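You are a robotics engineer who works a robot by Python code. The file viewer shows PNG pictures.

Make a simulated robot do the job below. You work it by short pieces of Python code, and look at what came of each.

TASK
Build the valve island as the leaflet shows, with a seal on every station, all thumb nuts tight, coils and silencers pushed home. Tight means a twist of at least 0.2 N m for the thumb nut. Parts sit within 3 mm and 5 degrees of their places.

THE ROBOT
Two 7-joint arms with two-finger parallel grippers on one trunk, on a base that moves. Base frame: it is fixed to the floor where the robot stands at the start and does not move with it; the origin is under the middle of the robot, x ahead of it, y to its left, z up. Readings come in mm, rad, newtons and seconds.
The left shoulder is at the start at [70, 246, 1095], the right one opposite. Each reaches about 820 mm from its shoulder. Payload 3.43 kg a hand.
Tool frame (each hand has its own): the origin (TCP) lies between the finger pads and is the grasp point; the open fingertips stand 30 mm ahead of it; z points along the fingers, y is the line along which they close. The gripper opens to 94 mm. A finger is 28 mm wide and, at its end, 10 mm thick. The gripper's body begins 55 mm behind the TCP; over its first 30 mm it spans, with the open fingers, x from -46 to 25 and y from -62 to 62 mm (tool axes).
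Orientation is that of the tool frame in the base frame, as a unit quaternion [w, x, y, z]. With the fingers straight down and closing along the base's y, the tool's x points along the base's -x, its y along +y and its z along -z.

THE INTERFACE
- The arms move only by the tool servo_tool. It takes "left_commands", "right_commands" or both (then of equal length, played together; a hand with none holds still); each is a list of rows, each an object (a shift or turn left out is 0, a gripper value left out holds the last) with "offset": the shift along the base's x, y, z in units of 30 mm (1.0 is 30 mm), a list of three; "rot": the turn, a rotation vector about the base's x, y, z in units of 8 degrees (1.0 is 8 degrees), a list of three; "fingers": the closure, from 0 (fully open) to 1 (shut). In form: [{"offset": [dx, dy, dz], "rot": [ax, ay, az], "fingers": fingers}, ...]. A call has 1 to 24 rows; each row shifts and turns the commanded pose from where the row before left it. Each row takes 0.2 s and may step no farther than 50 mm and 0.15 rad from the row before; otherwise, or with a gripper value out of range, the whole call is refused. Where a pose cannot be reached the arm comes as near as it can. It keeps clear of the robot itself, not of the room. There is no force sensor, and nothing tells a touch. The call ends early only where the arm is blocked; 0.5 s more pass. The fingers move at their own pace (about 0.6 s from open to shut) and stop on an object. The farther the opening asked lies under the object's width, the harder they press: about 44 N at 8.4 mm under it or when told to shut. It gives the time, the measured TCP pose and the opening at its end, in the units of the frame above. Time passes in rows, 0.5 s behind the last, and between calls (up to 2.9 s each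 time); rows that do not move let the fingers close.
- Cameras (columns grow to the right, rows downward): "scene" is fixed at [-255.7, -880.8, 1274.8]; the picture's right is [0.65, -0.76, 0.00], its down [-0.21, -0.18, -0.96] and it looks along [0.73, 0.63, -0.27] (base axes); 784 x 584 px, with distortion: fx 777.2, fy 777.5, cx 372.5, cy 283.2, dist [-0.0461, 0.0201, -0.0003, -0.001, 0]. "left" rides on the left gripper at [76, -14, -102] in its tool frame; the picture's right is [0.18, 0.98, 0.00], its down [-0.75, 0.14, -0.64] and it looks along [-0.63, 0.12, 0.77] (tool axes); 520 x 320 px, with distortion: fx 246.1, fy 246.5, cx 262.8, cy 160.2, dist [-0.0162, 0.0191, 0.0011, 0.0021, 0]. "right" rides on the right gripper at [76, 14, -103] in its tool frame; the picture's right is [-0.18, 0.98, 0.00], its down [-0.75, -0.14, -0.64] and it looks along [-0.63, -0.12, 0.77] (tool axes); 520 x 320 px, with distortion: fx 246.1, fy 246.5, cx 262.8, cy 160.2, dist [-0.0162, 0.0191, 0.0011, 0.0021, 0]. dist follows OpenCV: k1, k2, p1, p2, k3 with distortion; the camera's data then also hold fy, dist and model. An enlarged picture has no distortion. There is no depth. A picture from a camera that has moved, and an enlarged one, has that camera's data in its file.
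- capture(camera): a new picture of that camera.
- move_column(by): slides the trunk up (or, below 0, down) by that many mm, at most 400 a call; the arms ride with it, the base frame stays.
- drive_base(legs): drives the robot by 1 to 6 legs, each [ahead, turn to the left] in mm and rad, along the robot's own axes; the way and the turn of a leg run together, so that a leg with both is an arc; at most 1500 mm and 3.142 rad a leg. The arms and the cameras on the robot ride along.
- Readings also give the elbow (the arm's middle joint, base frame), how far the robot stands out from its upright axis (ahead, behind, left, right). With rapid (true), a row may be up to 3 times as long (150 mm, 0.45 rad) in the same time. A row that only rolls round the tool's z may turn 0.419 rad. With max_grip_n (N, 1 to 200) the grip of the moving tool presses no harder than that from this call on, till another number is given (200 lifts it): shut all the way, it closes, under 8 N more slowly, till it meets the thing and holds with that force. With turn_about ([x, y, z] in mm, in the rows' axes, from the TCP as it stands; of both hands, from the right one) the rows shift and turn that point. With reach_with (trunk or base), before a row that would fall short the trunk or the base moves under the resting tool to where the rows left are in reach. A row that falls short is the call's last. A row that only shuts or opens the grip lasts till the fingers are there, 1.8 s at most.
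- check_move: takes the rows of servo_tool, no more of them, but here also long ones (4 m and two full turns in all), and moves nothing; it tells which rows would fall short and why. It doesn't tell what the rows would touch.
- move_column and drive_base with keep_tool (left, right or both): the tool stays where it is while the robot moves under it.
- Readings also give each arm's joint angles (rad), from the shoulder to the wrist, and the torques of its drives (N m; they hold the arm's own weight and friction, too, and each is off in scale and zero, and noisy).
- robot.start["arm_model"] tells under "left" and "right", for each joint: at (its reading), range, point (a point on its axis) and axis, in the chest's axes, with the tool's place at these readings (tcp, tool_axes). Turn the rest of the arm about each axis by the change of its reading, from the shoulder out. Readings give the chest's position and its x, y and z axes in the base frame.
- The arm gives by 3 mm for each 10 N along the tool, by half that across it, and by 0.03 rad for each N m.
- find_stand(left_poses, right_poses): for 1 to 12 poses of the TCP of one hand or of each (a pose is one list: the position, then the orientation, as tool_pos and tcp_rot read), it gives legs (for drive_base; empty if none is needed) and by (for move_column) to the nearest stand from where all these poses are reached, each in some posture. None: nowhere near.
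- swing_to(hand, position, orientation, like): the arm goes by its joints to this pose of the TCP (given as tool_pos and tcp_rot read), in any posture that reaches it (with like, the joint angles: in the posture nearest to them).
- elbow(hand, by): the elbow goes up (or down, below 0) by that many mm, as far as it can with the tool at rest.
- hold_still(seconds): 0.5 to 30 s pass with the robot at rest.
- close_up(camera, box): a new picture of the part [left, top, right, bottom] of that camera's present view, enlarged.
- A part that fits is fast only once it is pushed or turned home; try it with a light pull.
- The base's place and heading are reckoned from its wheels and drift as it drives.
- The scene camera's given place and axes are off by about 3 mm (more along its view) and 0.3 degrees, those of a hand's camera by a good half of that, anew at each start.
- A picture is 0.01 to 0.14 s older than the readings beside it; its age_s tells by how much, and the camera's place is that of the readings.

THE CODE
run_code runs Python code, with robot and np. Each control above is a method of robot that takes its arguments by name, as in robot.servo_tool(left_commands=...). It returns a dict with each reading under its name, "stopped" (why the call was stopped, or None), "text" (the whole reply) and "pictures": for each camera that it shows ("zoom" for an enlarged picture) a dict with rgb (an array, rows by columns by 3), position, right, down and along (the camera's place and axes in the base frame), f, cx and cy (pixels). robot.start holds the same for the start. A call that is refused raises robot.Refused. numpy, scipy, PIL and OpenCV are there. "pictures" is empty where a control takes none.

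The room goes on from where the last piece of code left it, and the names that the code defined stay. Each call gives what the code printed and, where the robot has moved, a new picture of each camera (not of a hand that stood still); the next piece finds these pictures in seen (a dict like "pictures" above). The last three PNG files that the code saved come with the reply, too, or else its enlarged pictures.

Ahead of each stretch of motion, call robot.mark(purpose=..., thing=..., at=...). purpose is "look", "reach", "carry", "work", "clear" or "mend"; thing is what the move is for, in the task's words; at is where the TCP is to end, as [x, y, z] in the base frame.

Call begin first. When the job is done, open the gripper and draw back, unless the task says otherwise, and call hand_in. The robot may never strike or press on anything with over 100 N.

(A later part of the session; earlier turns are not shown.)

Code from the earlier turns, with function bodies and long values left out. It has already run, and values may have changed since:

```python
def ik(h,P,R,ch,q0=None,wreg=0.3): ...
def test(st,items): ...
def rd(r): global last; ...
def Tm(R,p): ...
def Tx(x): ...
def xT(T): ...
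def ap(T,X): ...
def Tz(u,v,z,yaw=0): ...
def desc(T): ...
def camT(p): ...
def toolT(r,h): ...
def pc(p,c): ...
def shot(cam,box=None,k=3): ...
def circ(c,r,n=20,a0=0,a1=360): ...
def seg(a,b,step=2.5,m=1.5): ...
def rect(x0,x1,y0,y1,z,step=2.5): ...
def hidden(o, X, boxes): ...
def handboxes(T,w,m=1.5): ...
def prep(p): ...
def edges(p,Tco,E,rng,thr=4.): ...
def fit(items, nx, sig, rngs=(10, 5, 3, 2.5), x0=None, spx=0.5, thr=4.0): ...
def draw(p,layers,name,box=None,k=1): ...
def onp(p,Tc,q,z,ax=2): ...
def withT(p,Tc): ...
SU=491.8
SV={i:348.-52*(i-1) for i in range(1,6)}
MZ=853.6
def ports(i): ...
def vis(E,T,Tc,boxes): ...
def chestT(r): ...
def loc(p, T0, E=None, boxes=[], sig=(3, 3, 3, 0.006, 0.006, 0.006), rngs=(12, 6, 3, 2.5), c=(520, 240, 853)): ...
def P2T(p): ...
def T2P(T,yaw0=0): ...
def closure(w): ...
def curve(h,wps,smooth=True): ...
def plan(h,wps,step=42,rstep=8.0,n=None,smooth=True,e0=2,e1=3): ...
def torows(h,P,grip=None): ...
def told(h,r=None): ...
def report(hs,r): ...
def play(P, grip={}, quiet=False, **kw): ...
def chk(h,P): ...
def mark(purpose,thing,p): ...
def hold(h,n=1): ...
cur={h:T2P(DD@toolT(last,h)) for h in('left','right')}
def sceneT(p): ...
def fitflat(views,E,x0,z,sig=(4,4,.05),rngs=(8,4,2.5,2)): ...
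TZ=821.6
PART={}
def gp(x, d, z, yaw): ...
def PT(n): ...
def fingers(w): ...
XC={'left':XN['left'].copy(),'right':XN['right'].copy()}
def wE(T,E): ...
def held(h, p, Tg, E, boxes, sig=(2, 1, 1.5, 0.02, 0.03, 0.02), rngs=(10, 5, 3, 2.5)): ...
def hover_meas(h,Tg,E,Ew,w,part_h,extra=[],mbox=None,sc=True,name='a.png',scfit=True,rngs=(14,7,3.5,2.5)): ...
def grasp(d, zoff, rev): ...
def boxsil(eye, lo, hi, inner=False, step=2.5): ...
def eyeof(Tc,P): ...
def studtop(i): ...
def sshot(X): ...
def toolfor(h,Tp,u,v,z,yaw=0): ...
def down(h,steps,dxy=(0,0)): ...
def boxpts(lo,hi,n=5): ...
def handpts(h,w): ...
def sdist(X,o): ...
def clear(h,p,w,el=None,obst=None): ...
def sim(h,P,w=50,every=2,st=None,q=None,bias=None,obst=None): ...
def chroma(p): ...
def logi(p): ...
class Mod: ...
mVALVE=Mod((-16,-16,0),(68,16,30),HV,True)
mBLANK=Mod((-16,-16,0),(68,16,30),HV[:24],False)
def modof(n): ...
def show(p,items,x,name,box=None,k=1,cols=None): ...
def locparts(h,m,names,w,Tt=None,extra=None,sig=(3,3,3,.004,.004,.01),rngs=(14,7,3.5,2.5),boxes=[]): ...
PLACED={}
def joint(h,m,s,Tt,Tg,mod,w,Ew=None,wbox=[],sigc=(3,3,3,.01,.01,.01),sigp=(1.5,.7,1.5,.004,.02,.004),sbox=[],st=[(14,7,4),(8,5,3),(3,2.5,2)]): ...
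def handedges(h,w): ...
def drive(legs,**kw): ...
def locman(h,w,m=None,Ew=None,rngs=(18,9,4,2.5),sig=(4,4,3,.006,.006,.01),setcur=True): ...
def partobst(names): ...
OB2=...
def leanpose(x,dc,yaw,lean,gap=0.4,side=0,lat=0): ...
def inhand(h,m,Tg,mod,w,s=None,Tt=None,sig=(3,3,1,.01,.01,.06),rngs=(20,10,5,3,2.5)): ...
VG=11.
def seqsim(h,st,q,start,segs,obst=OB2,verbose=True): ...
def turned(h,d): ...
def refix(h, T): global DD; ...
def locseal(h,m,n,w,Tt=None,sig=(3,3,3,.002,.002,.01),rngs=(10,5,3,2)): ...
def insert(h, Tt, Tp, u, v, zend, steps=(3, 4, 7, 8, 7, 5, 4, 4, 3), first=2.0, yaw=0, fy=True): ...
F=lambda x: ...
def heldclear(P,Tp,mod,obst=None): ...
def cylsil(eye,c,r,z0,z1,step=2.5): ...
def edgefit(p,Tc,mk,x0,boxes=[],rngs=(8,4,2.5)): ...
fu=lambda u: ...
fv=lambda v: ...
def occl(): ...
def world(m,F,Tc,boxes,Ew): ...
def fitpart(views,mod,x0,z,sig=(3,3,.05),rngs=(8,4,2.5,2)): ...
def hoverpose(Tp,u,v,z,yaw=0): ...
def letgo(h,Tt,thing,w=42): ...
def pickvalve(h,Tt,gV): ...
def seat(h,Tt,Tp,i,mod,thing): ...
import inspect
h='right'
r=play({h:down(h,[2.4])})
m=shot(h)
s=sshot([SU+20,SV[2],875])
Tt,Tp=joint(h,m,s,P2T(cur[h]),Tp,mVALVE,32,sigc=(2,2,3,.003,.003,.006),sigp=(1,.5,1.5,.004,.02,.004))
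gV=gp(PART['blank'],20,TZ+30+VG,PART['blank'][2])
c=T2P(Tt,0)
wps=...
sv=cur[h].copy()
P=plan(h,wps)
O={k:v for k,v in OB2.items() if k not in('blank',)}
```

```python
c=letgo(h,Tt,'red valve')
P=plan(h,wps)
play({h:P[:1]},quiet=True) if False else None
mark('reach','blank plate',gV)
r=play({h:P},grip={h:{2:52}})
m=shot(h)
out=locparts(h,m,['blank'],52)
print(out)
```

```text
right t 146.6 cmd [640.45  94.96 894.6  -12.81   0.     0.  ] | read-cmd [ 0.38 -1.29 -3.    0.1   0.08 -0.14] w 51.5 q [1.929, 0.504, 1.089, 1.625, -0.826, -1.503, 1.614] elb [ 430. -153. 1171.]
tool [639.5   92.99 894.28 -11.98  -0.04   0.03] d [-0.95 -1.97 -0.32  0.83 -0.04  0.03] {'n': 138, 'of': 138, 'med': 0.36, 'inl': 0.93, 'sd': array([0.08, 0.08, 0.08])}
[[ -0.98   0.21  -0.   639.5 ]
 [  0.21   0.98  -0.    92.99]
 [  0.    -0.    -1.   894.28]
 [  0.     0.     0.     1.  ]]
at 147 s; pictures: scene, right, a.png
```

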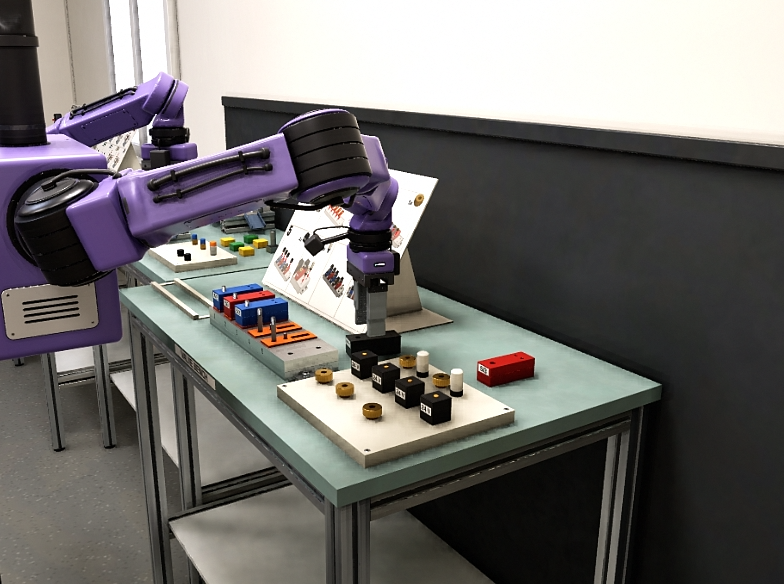

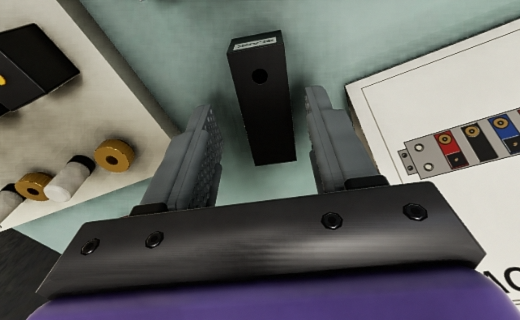

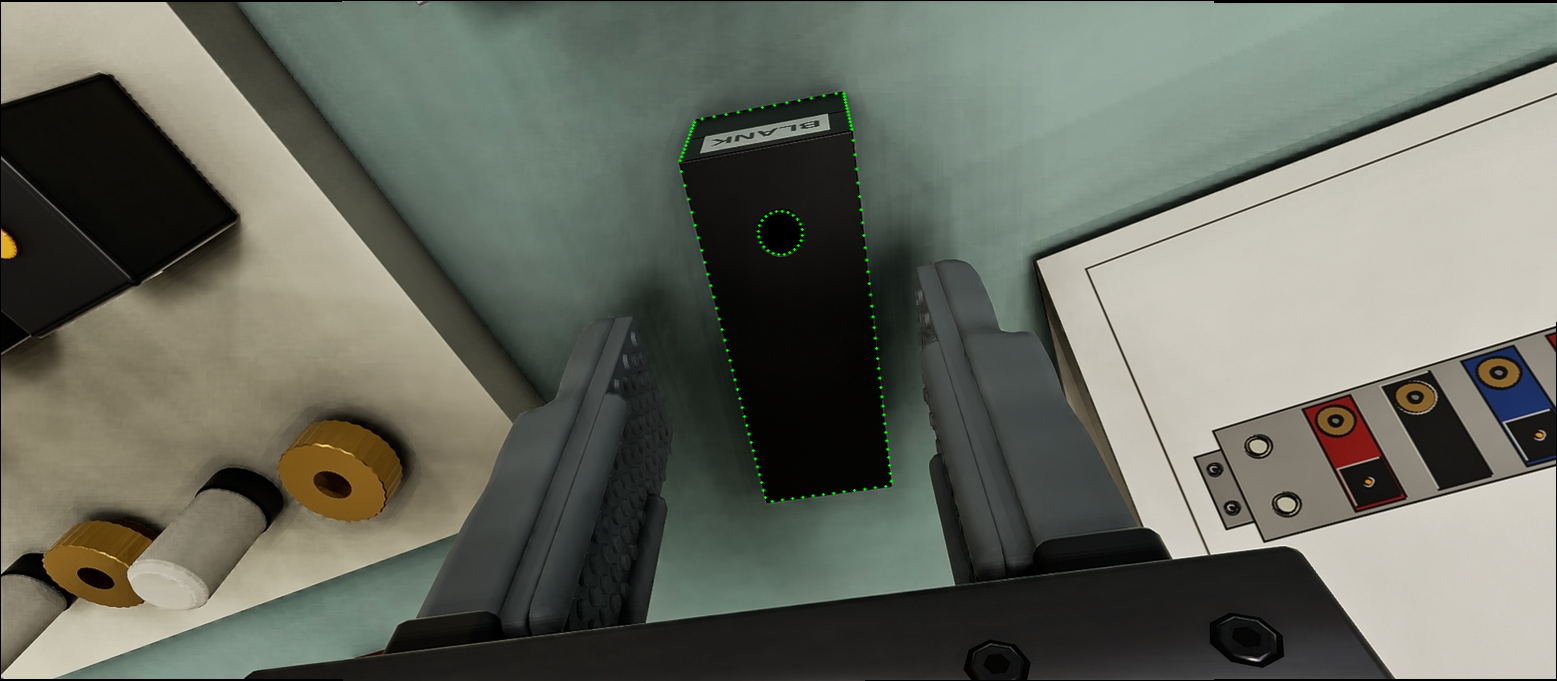

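```python
Tt=out;mBk=m;TtBk=Tt.copy()
g=pickvalve(h,Tt,gV)
Tp=grasp(20.5,40.6,False)
hp=hoverpose(Tp,SU,SV[4],903.1)
wps=[g+[0,0,20,0,0,0],g+[-10,4,62,1,0,0],np.r_[(g[:2]+hp[:2])/2,962,g[3]/2,0,0],hp+[10,-7,14,0,0,0],hp]
P=plan(h,wps);print(np.round(P,1))
O={k:v for k,v in OB2.items() if k not in('blank',)}
sim(h,P,32,obst=O);print(heldclear(P,Tp,mBLANK))
```

```text
right t 148.5 cmd [641.4   96.94 862.92 -13.63   0.     0.  ] | read-cmd [-2.05 -1.52 -2.22  0.13 -0.11  0.03] w 31.9 q [1.873, 0.485, 1.07, 1.614, -0.888, -1.44, 1.62] elb [ 439. -151. 1159.]
[[641.4  96.9 880.8 -13.6   0.    0. ]
 [635.2  99.3 915.8 -13.    0.    0. ]
 [616.8 111.4 943.1 -11.1   0.    0. ]
 [592.3 132.  958.7  -8.5   0.    0. ]
 [564.5 153.9 961.8  -5.1   0.    0. ]
 [535.8 175.2 959.9  -0.9   0.    0. ]
 [517.7 188.2 953.6   0.    0.    0. ]
 [512.3 192.  943.7   0.    0.    0. ]]
0 [641.  97. 881. -14.   0.   0.] [ 1.91  0.48  1.08  1.61 -0.84 -1.48  1.63] 0.0 elb [ 436. -150. 1169.] [(30.0, 'fingers', 'leaf'), (37.9, 'fingers', 'foot')]
2 [617. 111. 943. -11.   0.   0.] [ 2.03  0.5   1.14  1.7  -0.72 -1.6   1.69] 0.0 elb [ 422. -154. 1200.] []
4 [564. 154. 962.  -5.   0.   0.] [ 2.08  0.46  1.2   1.84 -0.68 -1.6   1.77] 0.0 elb [ 420. -143. 1216.] []
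6 [518. 188. 954.   0.   0.   0.] [ 2.07  0.41  1.24  1.95 -0.71 -1.56  1.83] 0.0 elb [ 426. -126. 1218.] [(26.3, 'fingers', 'studs'), (35.6, 'fingers', 'valves')]
7 [512. 192. 944.   0.   0.   0.] [ 2.06  0.39  1.24  1.96 -0.74 -1.54  1.85] 0.0 elb [ 429. -123. 1214.] [(15.7, 'fingers', 'studs'), (25.7, 'fingers', 'valves')]
held: [(38.6, 'leaf', array([641.,  97., 881.])), (-11.4, 'blank', array([641.,  97., 881.])), (34.4, 'man', array([637.,  99., 904.])), (5.1, 'studs', array([512., 192., 944.])), (15.1, 'valves', array([512., 192., 944.]))]
None
at 149 s; pictures: scene, right
```

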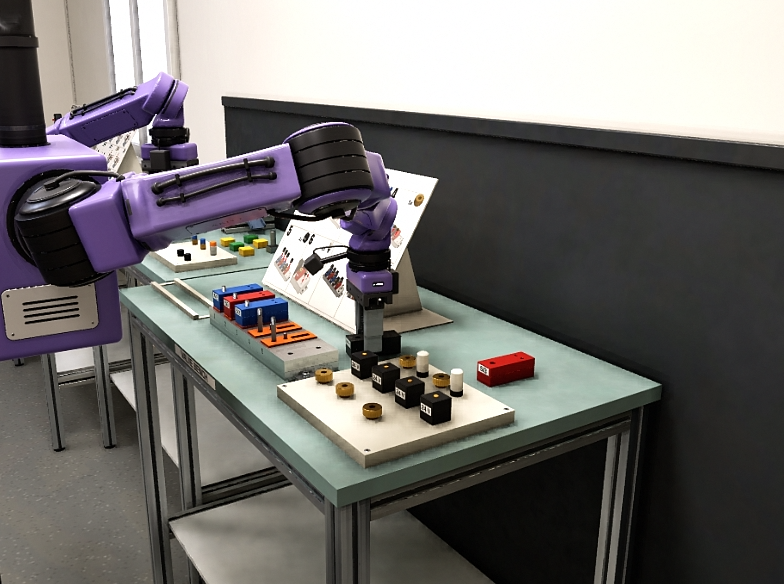

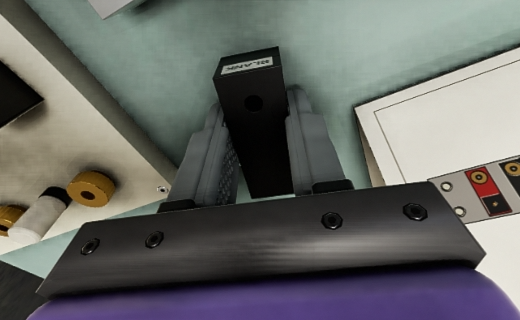

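```python
OB2.pop('blank')
mark('carry','blank plate',toolfor(h,Tp,SU,SV[4],MZ+4))
r=play({h:P})
m=shot(h);s=sshot([SU+20,SV[4],900])
Tt,Tp=joint(h,m,s,P2T(cur[h]),Tp,mBLANK,32)
```

```text
right t 150.6 cmd [512.3 192.  943.7   0.    0.    0. ] | read-cmd [-1.76 -2.59 -2.5   0.19  0.02  0.11] w 31.9 q [2.089, 0.393, 1.199, 1.972, -0.74, -1.497, 1.815] elb [ 424. -121. 1222.]
tool [511.84 190.05 942.84   0.06  -0.1    0.29] d [-0.46 -1.95 -0.86  0.06 -0.1   0.29]
in hand [  19.     -0.22   40.09  179.89   -0.23 -179.99] {'n': 348, 'of': 417, 'med': 0.33, 'inl': 0.83, 'sd': array([0.05, 0.07, 0.05, 0.03, 0.05, 0.05])}
PART [492.77 189.6  902.78  -0.4    0.33   0.05]
at 151 s; pictures: scene, right, a.png, b.png
```

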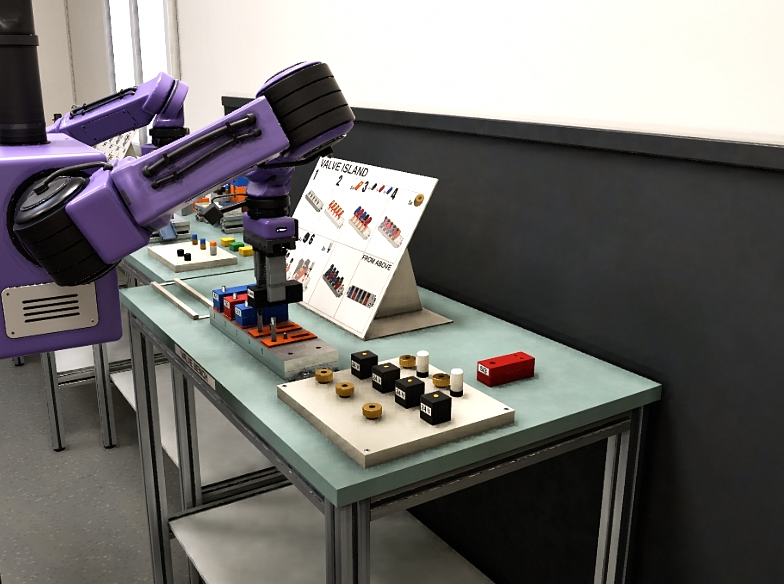

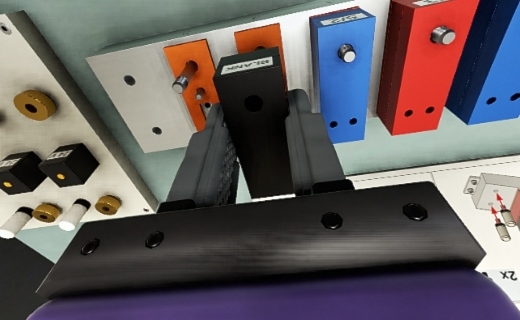

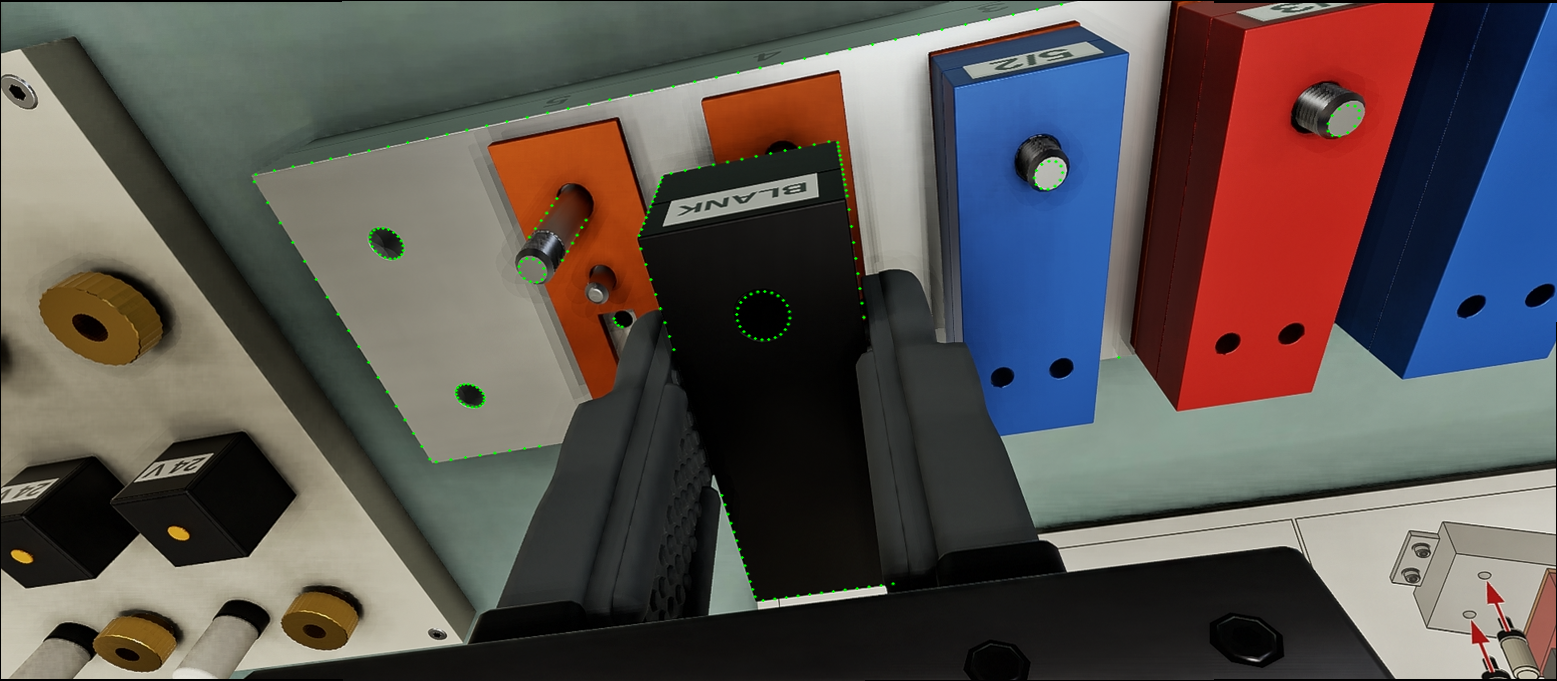

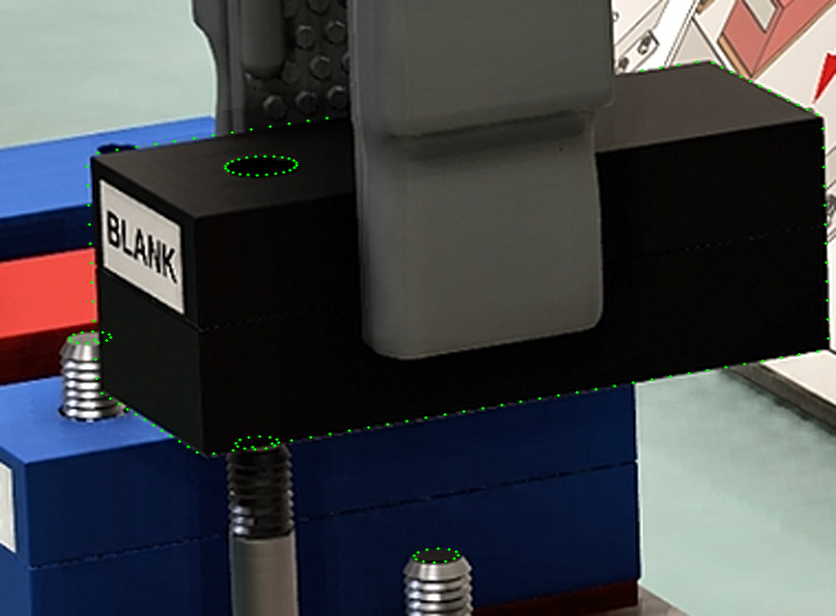

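```python
mT2=m;TtT2=Tt.copy()
Tt,Tp=seat(h,Tt,Tp,4,mBLANK,'blank plate')
```

```text
right t 153.2 cmd [510.87 192.45 897.66   0.06  -0.1    0.29] | read-cmd [-0.14 -0.26 -1.56  0.35  0.02 -0.05] w 31.9 q [2.0, 0.361, 1.161, 1.972, -0.869, -1.426, 1.833] elb [ 437. -111. 1199.]
tool [510.82 193.23 898.04   0.23  -0.19   0.43] d [-0.04  0.78  0.38  0.17 -0.08  0.13]
in hand [  18.72   -0.27   40.58 -179.76    0.    179.89] {'n': 311, 'of': 373, 'med': 0.21, 'inl': 0.86, 'sd': array([0.02, 0.03, 0.03, 0.02, 0.04, 0.05])}
PART [491.98 192.58 857.52  -0.19   0.18   0.34]
[[14.57, 1.71, 8.8, -3.87, -0.13, 0.3, -0.03], [14.15, 0.78, 9.83, -2.98, 0.1, 1.13, 0.17]]
at 153 s; pictures: scene, right, a.png, b.png
```

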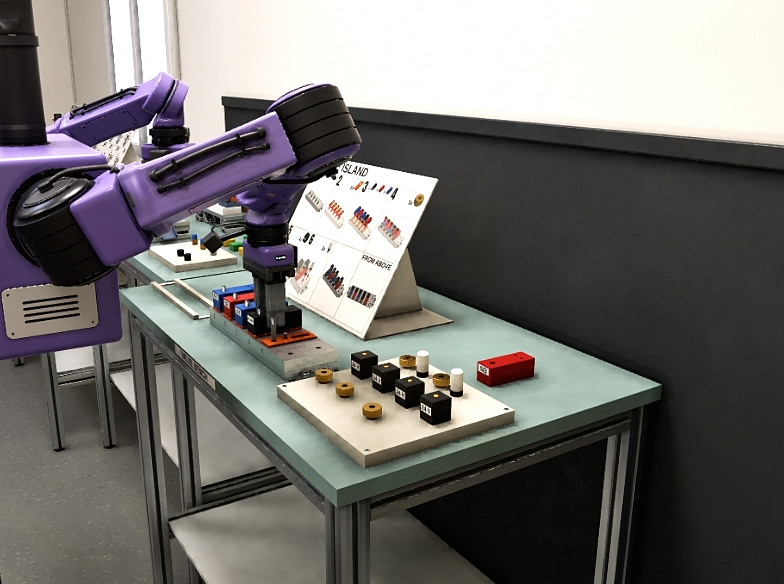

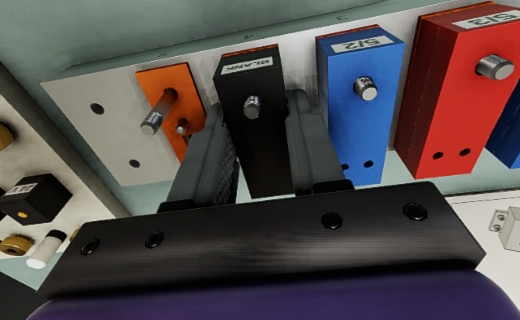

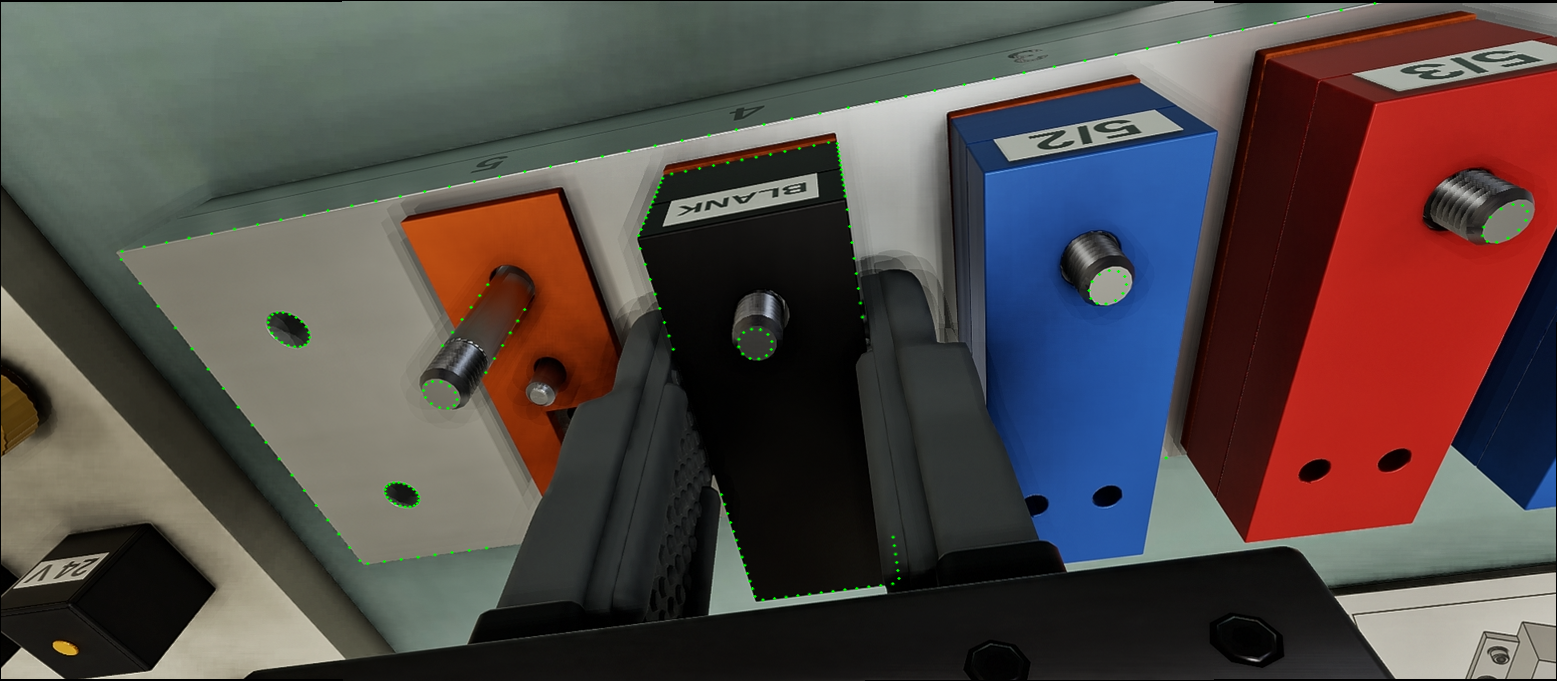

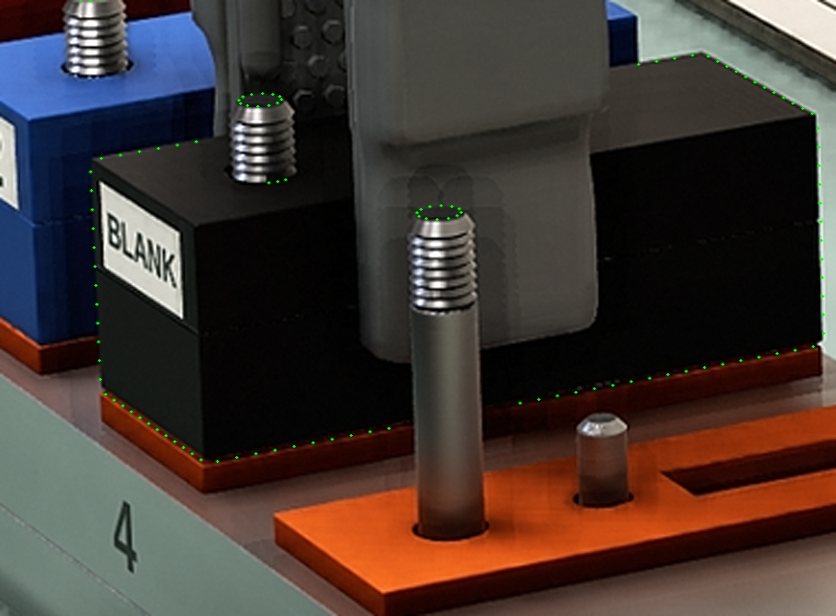

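```python
PLACED['v4']=(mBLANK,Tz(SU,SV[4],MZ+4))
gV=gp(PART['red2'],20,TZ+30+VG,PART['red2'][2]);print(gV)
c=T2P(Tt,0)
wps=[c+[0,0,22,0,0,0],c+[6,-6,50,0,0,0],np.r_[(c[:2]+gV[:2])/2,955,gV[3]/2,0,0],gV+[-10,12,68,0,0,0],gV+[0,0,32,0,0,0]]
sv=cur[h].copy();cur[h]=c.copy()
P=plan(h,wps);print(np.round(P,1))
O={k:v for k,v in OB2.items() if k not in('red2',)}
sim(h,np.r_[P,[gV]],52,obst=O)
cur[h]=sv
print(chk(h,np.r_[P,[gV]]))
```

```text
[ 750.99 -103.62  862.6    -2.29    0.      0.  ]
[[ 510.8  193.2  917.7    0.2   -0.2    0.4]
 [ 521.5  182.1  949.3    0.2   -0.2    0.4]
 [ 546.4  151.8  952.5   -0.    -0.1    0.3]
 [ 570.8  121.   953.9   -0.4   -0.1    0.2]
 [ 595.1   90.   954.6   -0.7   -0.     0.1]
 [ 619.5   59.1  955.    -1.    -0.     0. ]
 [ 644.1   28.4  954.7   -1.3    0.     0. ]
 [ 668.8   -2.3  952.7   -1.6    0.     0. ]
 [ 693.3  -32.8  948.9   -1.9    0.     0. ]
 [ 717.7  -63.   942.5   -2.1    0.     0. ]
 [ 741.3  -91.9  930.3   -2.3    0.     0. ]
 [ 748.7 -100.9  907.2   -2.3    0.     0. ]
 [ 751.  -103.6  894.6   -2.3    0.     0. ]]
0 [511. 193. 918.   0.  -0.   0.] [ 2.04  0.37  1.18  1.97 -0.81 -1.46  1.83] 0.0 elb [ 434. -115. 1211.] [(-1.4, 'fingers', 'studs'), (-0.6, 'fingers', 'valves'), (33.4, 'fingers', 'man')]
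2 [546. 152. 952.  -0.  -0.   0.] [ 2.1   0.48  1.16  1.92 -0.71 -1.55  1.7 ] 0.0 elb [ 416. -146. 1222.] [(34.2, 'fingers', 'valves')]
4 [595.  90. 955.  -1.  -0.   0.] [ 2.1   0.59  1.1   1.82 -0.71 -1.59  1.51] 0.0 elb [ 402. -176. 1213.] []
6 [644.  28. 955.  -1.   0.   0.] [ 2.08  0.65  1.05  1.65 -0.69 -1.63  1.32] 0.0 elb [ 397. -191. 1204.] []
8 [693. -33. 949.  -2.   0.   0.] [ 2.03  0.65  1.01  1.42 -0.67 -1.65  1.11] 0.0 elb [ 402. -192. 1191.] [(39.9, 'fingers', 'tray')]
10 [741. -92. 930.  -2.   0.   0.] [ 1.93  0.59  0.99  1.1  -0.63 -1.66  0.88] 0.0 elb [ 420. -177. 1169.] []
12 [ 751. -104.  895.   -2.    0.    0.] [ 1.85  0.56  0.98  1.02 -0.66 -1.59  0.8 ] 0.0 elb [ 429. -171. 1150.] []
13 [ 751. -104.  863.   -2.    0.    0.] [ 1.79  0.56  0.97  1.01 -0.69 -1.52  0.77] 0.0 elb [ 432. -169. 1136.] []
right 14 every row is in reach
None
at 153 s; pictures: scene
```

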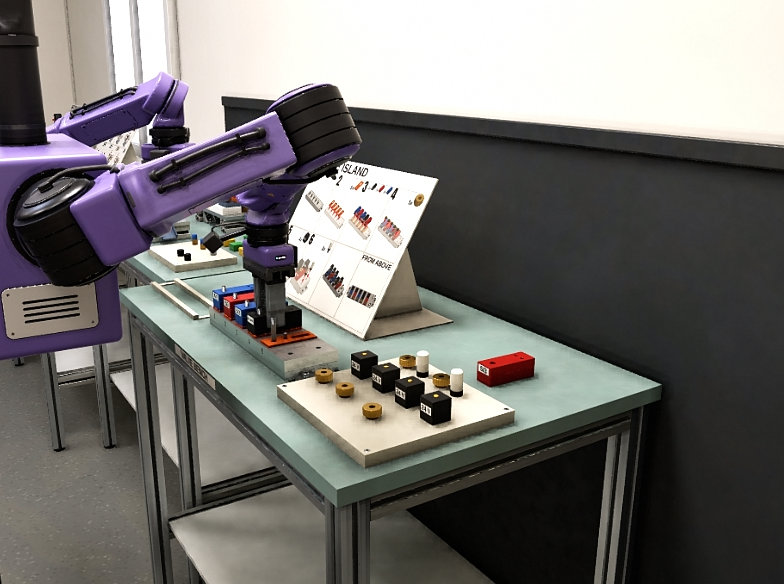

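```python
c=letgo(h,Tt,'blank plate')
P=plan(h,wps)
mark('reach','red valve',gV)
r=play({h:P},grip={h:{2:52}})
m=shot(h)
Tt=locparts(h,m,['red2'],52)
mR2=m;TtR2=Tt.copy()
```

```text
right t 157.1 cmd [ 750.99 -103.62  894.6    -2.29    0.      0.  ] | read-cmd [-1.69 -1.3  -1.6   0.16  0.34 -0.06] w 51.7 q [1.773, 0.613, 1.143, 1.033, -0.764, -1.663, 0.859] elb [ 423. -182. 1134.]
tool [ 747.15 -105.63  894.24   -2.44    0.32   -0.1 ] d [-3.84 -2.01 -0.36 -0.14  0.32 -0.1 ] {'n': 170, 'of': 170, 'med': 0.31, 'inl': 0.88, 'sd': array([0.08, 0.08, 0.07])}
at 157 s; pictures: scene, right, a.png
```

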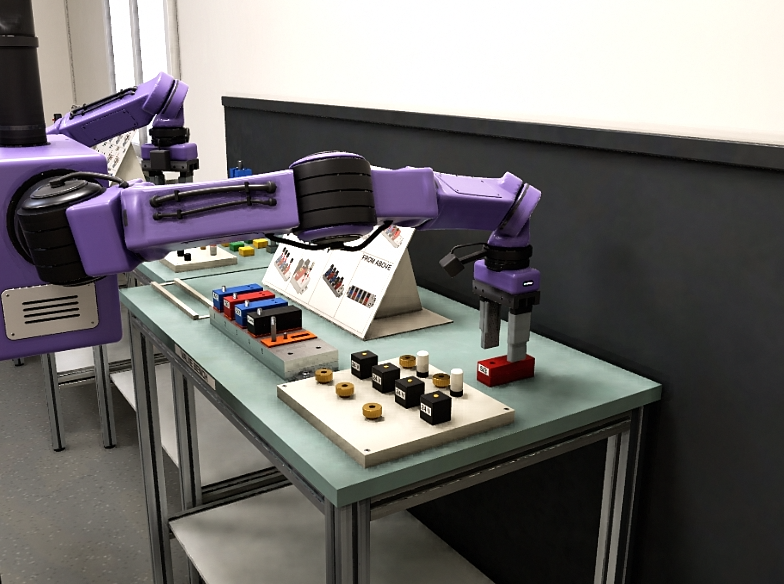

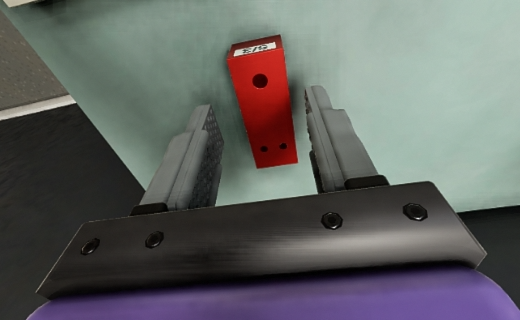

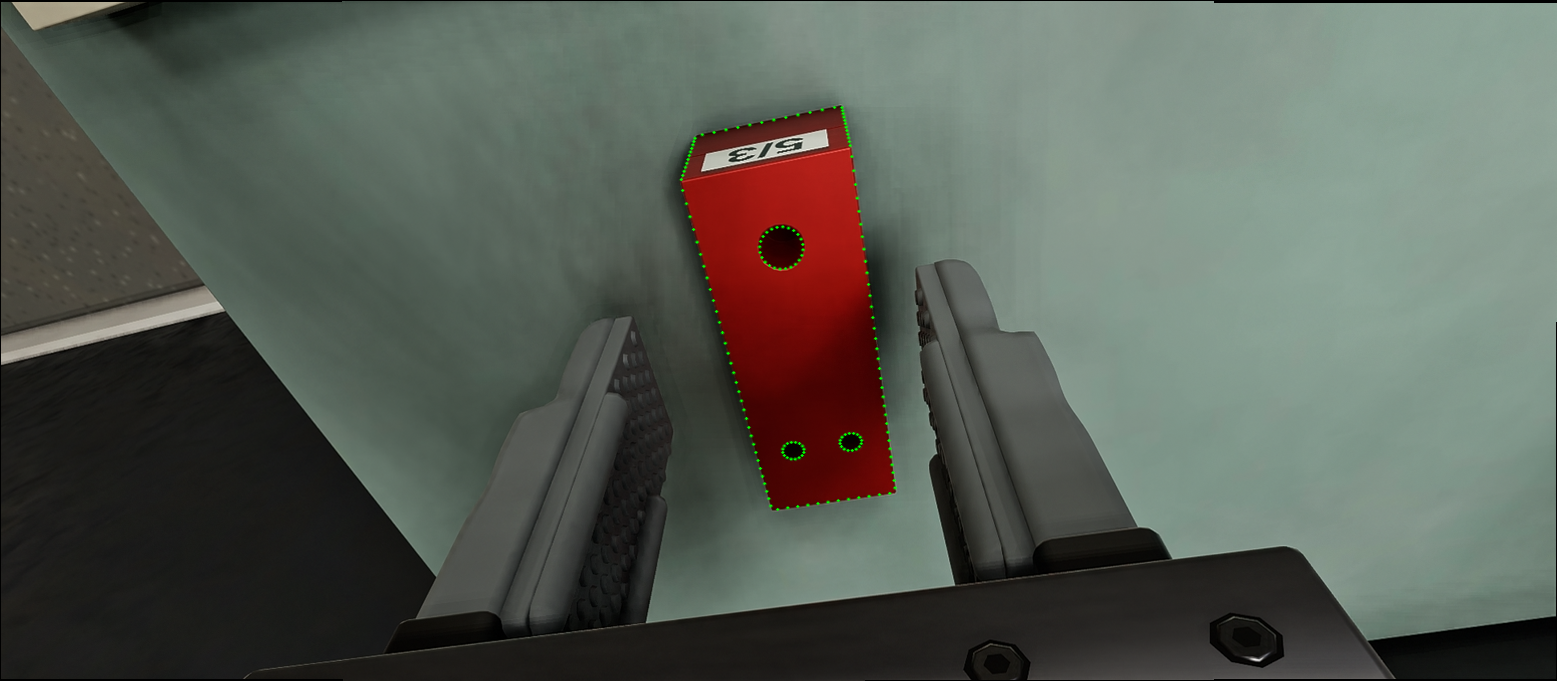

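```python
g=pickvalve(h,Tt,gV)
Tp=grasp(20.5,40.6,False)
hp=hoverpose(Tp,SU,SV[5],903.1)
wps=[g+[0,0,20,0,0,0],g+[-8,8,66,0,0,0],np.r_[(g[:2]+hp[:2])/2,965,g[3]/2,0,0],hp+[9,-9,14,0,0,0],hp]
P=plan(h,wps);print(np.round(P,1))
OB2.pop('red2')
heldclear(P,Tp,mVALVE)
mark('carry','red valve',toolfor(h,Tp,SU,SV[5],MZ+4))
r=play({h:P})
m=shot(h);s=sshot([SU+20,SV[5],900])
Tt,Tp=joint(h,m,s,P2T(cur[h]),Tp,mVALVE,32)
```

```text
right t 159.4 cmd [ 754.83 -101.61  862.96   -2.15    0.      0.  ] | read-cmd [-0.72 -1.61 -4.56  0.02  0.49 -0.55] w 31.8 q [1.696, 0.59, 1.168, 0.988, -0.812, -1.606, 0.819] elb [ 429. -175. 1113.]
[[ 754.8 -101.6  882.6   -2.2    0.     0. ]
 [ 749.8  -96.6  921.    -2.2    0.     0. ]
 [ 728.5  -75.3  944.1   -2.     0.     0. ]
 [ 701.7  -48.7  954.7   -1.8    0.     0. ]
 [ 674.3  -21.3  961.1   -1.5    0.     0. ]
 [ 646.5    6.3  964.5   -1.2    0.     0. ]
 [ 618.7   34.   964.9   -0.9    0.     0. ]
 [ 590.9   61.7  964.3   -0.6    0.     0. ]
 [ 563.1   89.4  962.9   -0.3    0.     0. ]
 [ 535.3  117.   960.1   -0.     0.     0. ]
 [ 517.7  134.6  954.3    0.     0.     0. ]
 [ 512.3  140.   943.7    0.     0.     0. ]]
held: [(21.6, 'tray', array([736., -82., 936.])), (5.1, 'studs', array([512., 140., 944.])), (15.1, 'valves', array([512., 140., 944.]))]
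right t 162.4 cmd [512.3 140.  943.7   0.    0.    0. ] | read-cmd [ 1.64 -1.13 -1.1  -0.27  0.06 -0.36] w 31.8 q [2.101, 0.569, 1.176, 2.068, -0.766, -1.529, 1.77] elb [ 401. -168. 1215.]
tool [513.46 140.84 944.35  -0.33   0.02  -0.07] d [ 1.16  0.84  0.65 -0.33  0.02 -0.07]
in hand [ 21.39  -0.35  39.19 179.99  -0.55 179.75] {'n': 336, 'of': 419, 'med': 0.42, 'inl': 0.71, 'sd': array([0.07, 0.1 , 0.05, 0.03, 0.04, 0.05])}
PART [492.09 140.66 905.15   0.05   0.53  -0.08]
at 162 s; pictures: scene, right, a.png, b.png
```

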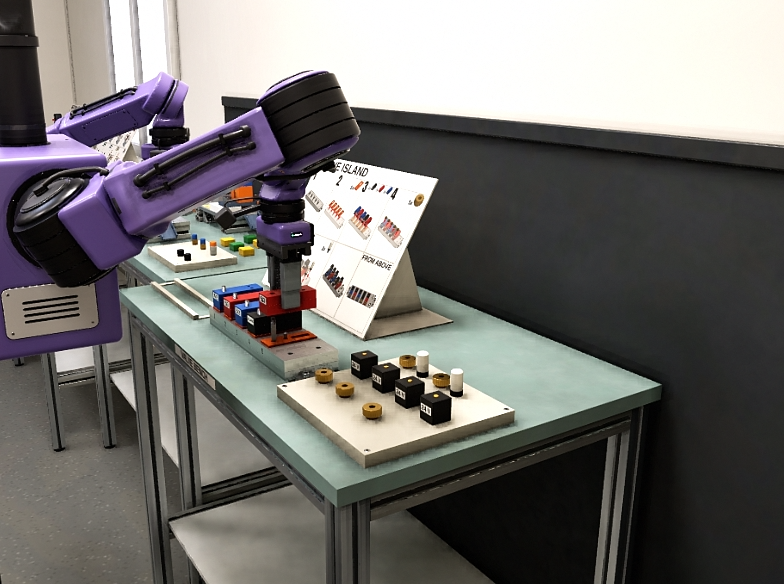

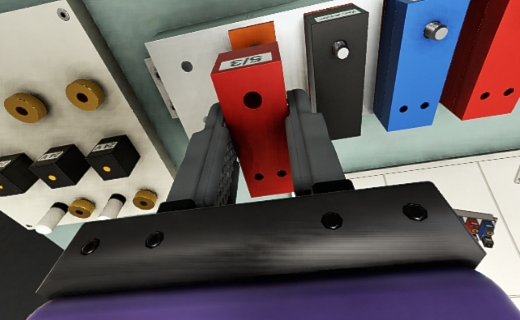

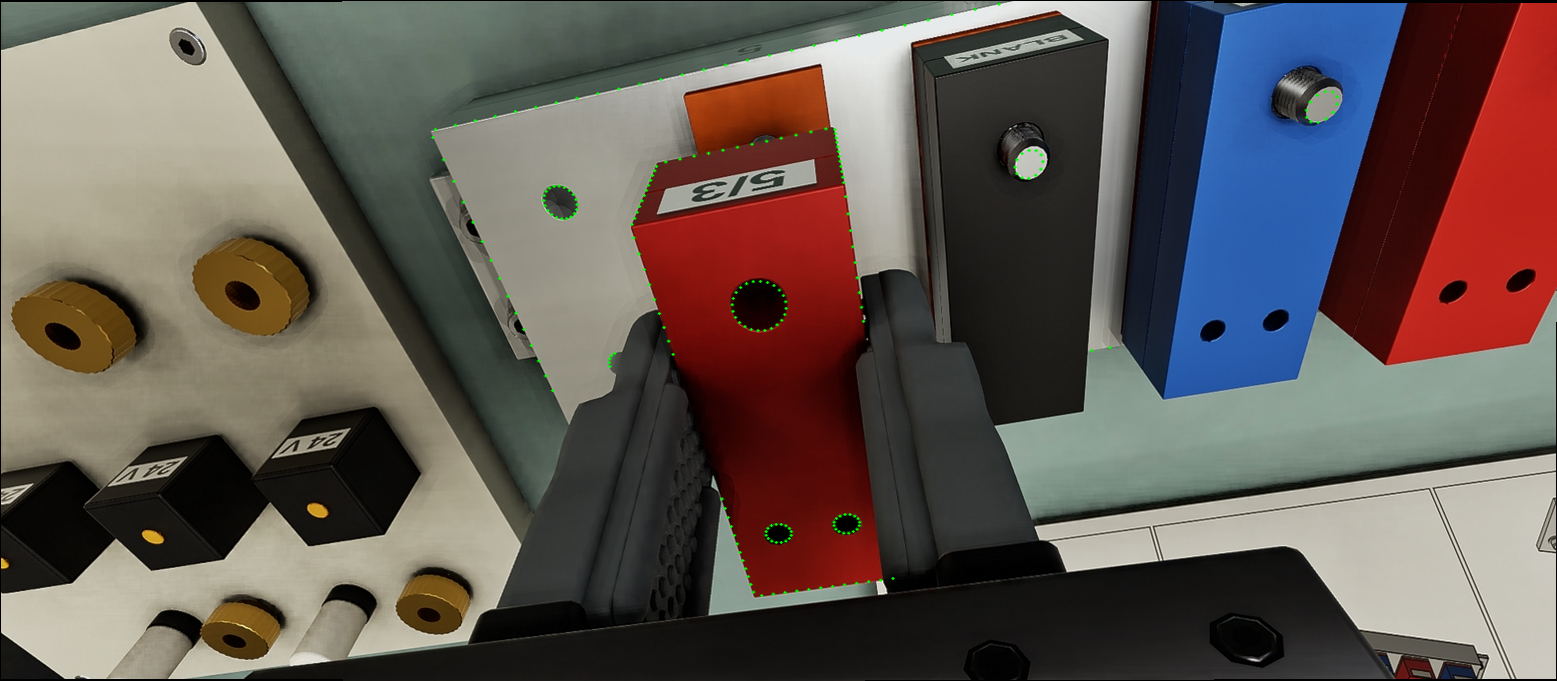

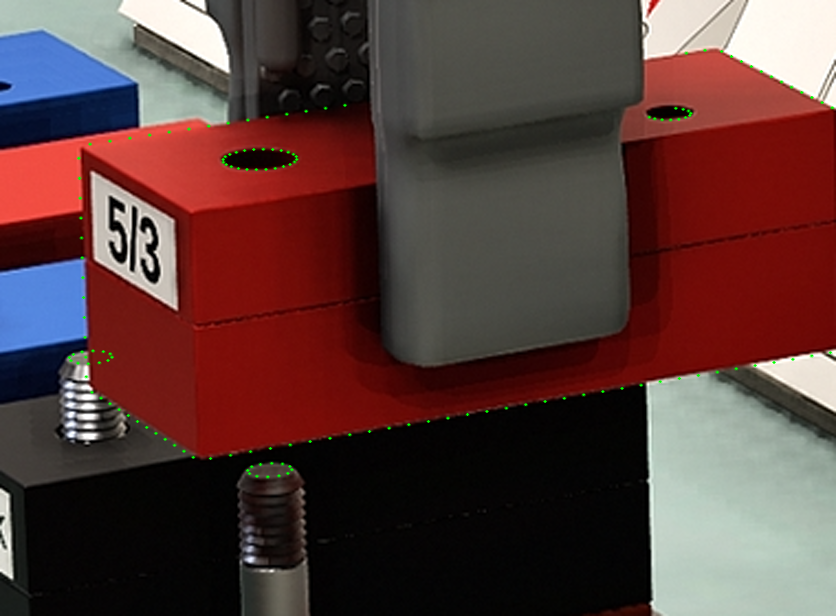

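```python
mT3=m;TtT3=Tt.copy()
Tt,Tp=seat(h,Tt,Tp,5,mVALVE,'red valve')
mT4=seenm if 'seenm' in globals() else shot(h);TtT4=Tt.copy()
```

```text
right t 165.1 cmd [513.17 140.18 896.8   -0.33   0.02  -0.07] | read-cmd [-1.11 -0.31 -1.    0.06  0.4  -0.23] w 31.8 q [2.007, 0.552, 1.124, 2.082, -0.929, -1.435, 1.78] elb [ 418. -167. 1191.]
tool [512.91 140.87 896.69  -0.34   0.19   0.05] d [-0.27  0.7  -0.11 -0.01  0.17  0.11]
in hand [  21.62   -0.12   39.19 -179.71   -0.27  179.78] {'n': 287, 'of': 374, 'med': 0.32, 'inl': 0.82, 'sd': array([0.03, 0.04, 0.04, 0.03, 0.05, 0.05])}
PART [491.42 140.85 857.42   0.24   0.08  -0.12]
[[14.53, 0.88, 8.31, -3.6, -0.09, 0.3, 0.02], [13.85, 0.19, 8.03, -1.13, 0.56, 0.45, 0.02]]
at 165 s; pictures: scene, right, a.png, b.png
```

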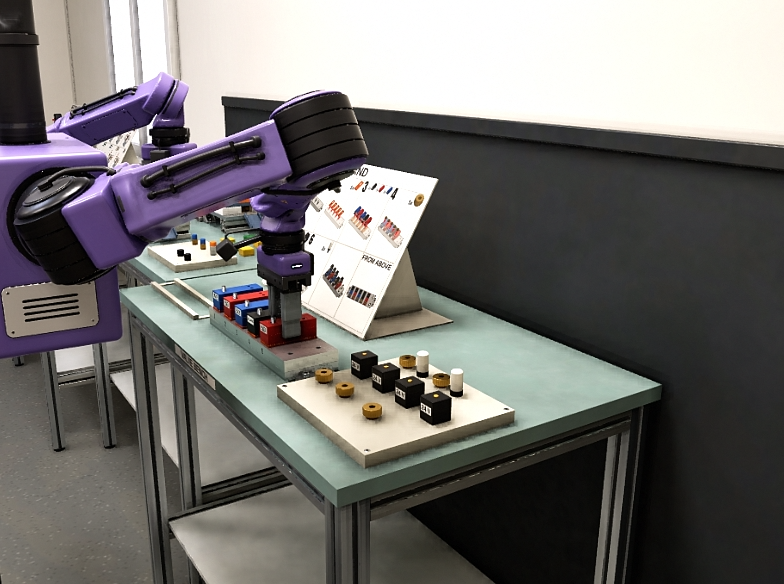

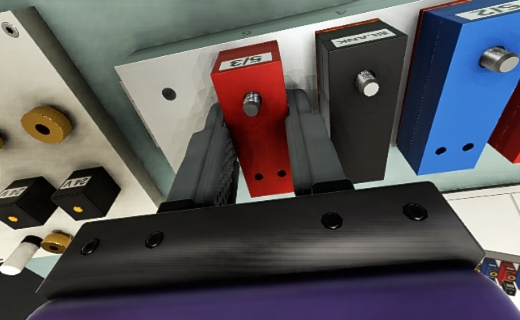

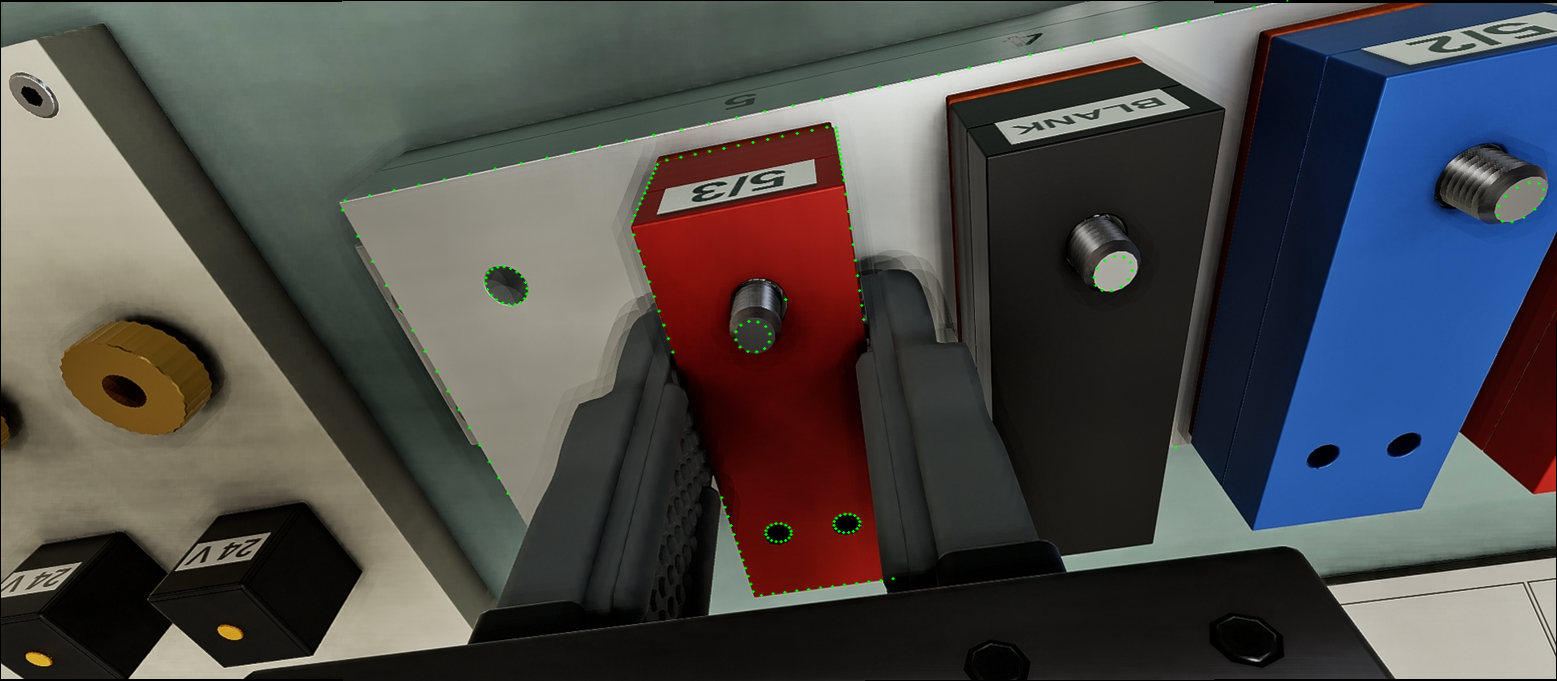

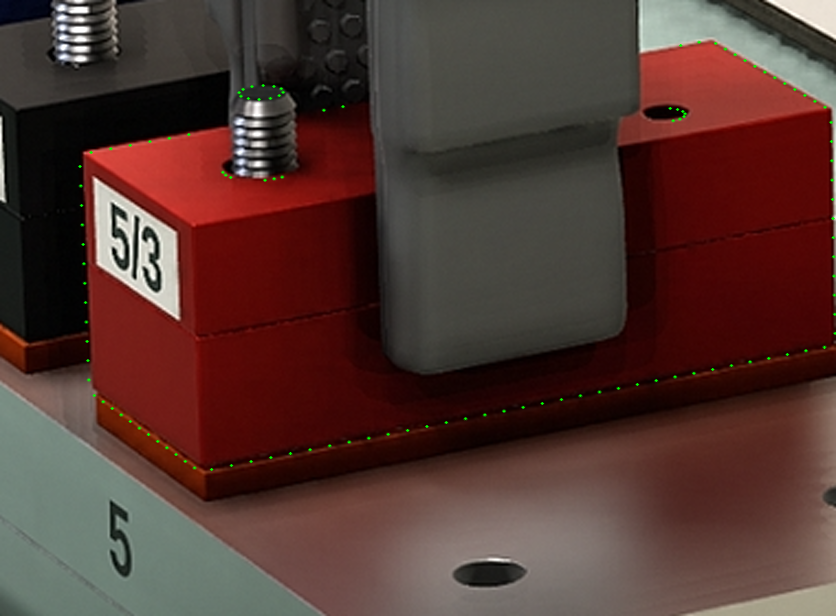

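```python
PLACED['v5']=(mVALVE,Tz(SU,SV[5],MZ+4))
zA=sshot([501,-35,850]);zC=sshot([500,-146,850]);zD=sshot([630,-70,850])
from PIL import Image
Image.fromarray(zA['rgb']).save('a.png');Image.fromarray(zC['rgb']).save('b.png');Image.fromarray(zD['rgb']).save('c.png')
print(zA.keys(), m.keys(), XC)
```

```text
dict_keys(['position', 'right', 'down', 'along', 'f', 'cx', 'cy', 'age_s', 'rgb']) dict_keys(['position', 'right', 'down', 'along', 'f', 'cx', 'cy', 'age_s', 'rgb', '_c', '_g']) {'left': array([[   0.19,   -0.75,   -0.63,   72.9 ],
       [   0.98,    0.14,    0.12,  -14.5 ],
       [   0.  ,   -0.64,    0.77, -100.7 ],
       [   0.  ,    0.  ,    0.  ,    1.  ]]), 'right': array([[ -0.19,  -0.75,  -0.63,  73.2 ],
       [  0.98,  -0.14,  -0.12,  14.5 ],
       [  0.  ,  -0.64,   0.77, -99.4 ],
       [  0.  ,   0.  ,   0.  ,   1.  ]])}
at 165 s; pictures: a.png, b.png, c.png
```

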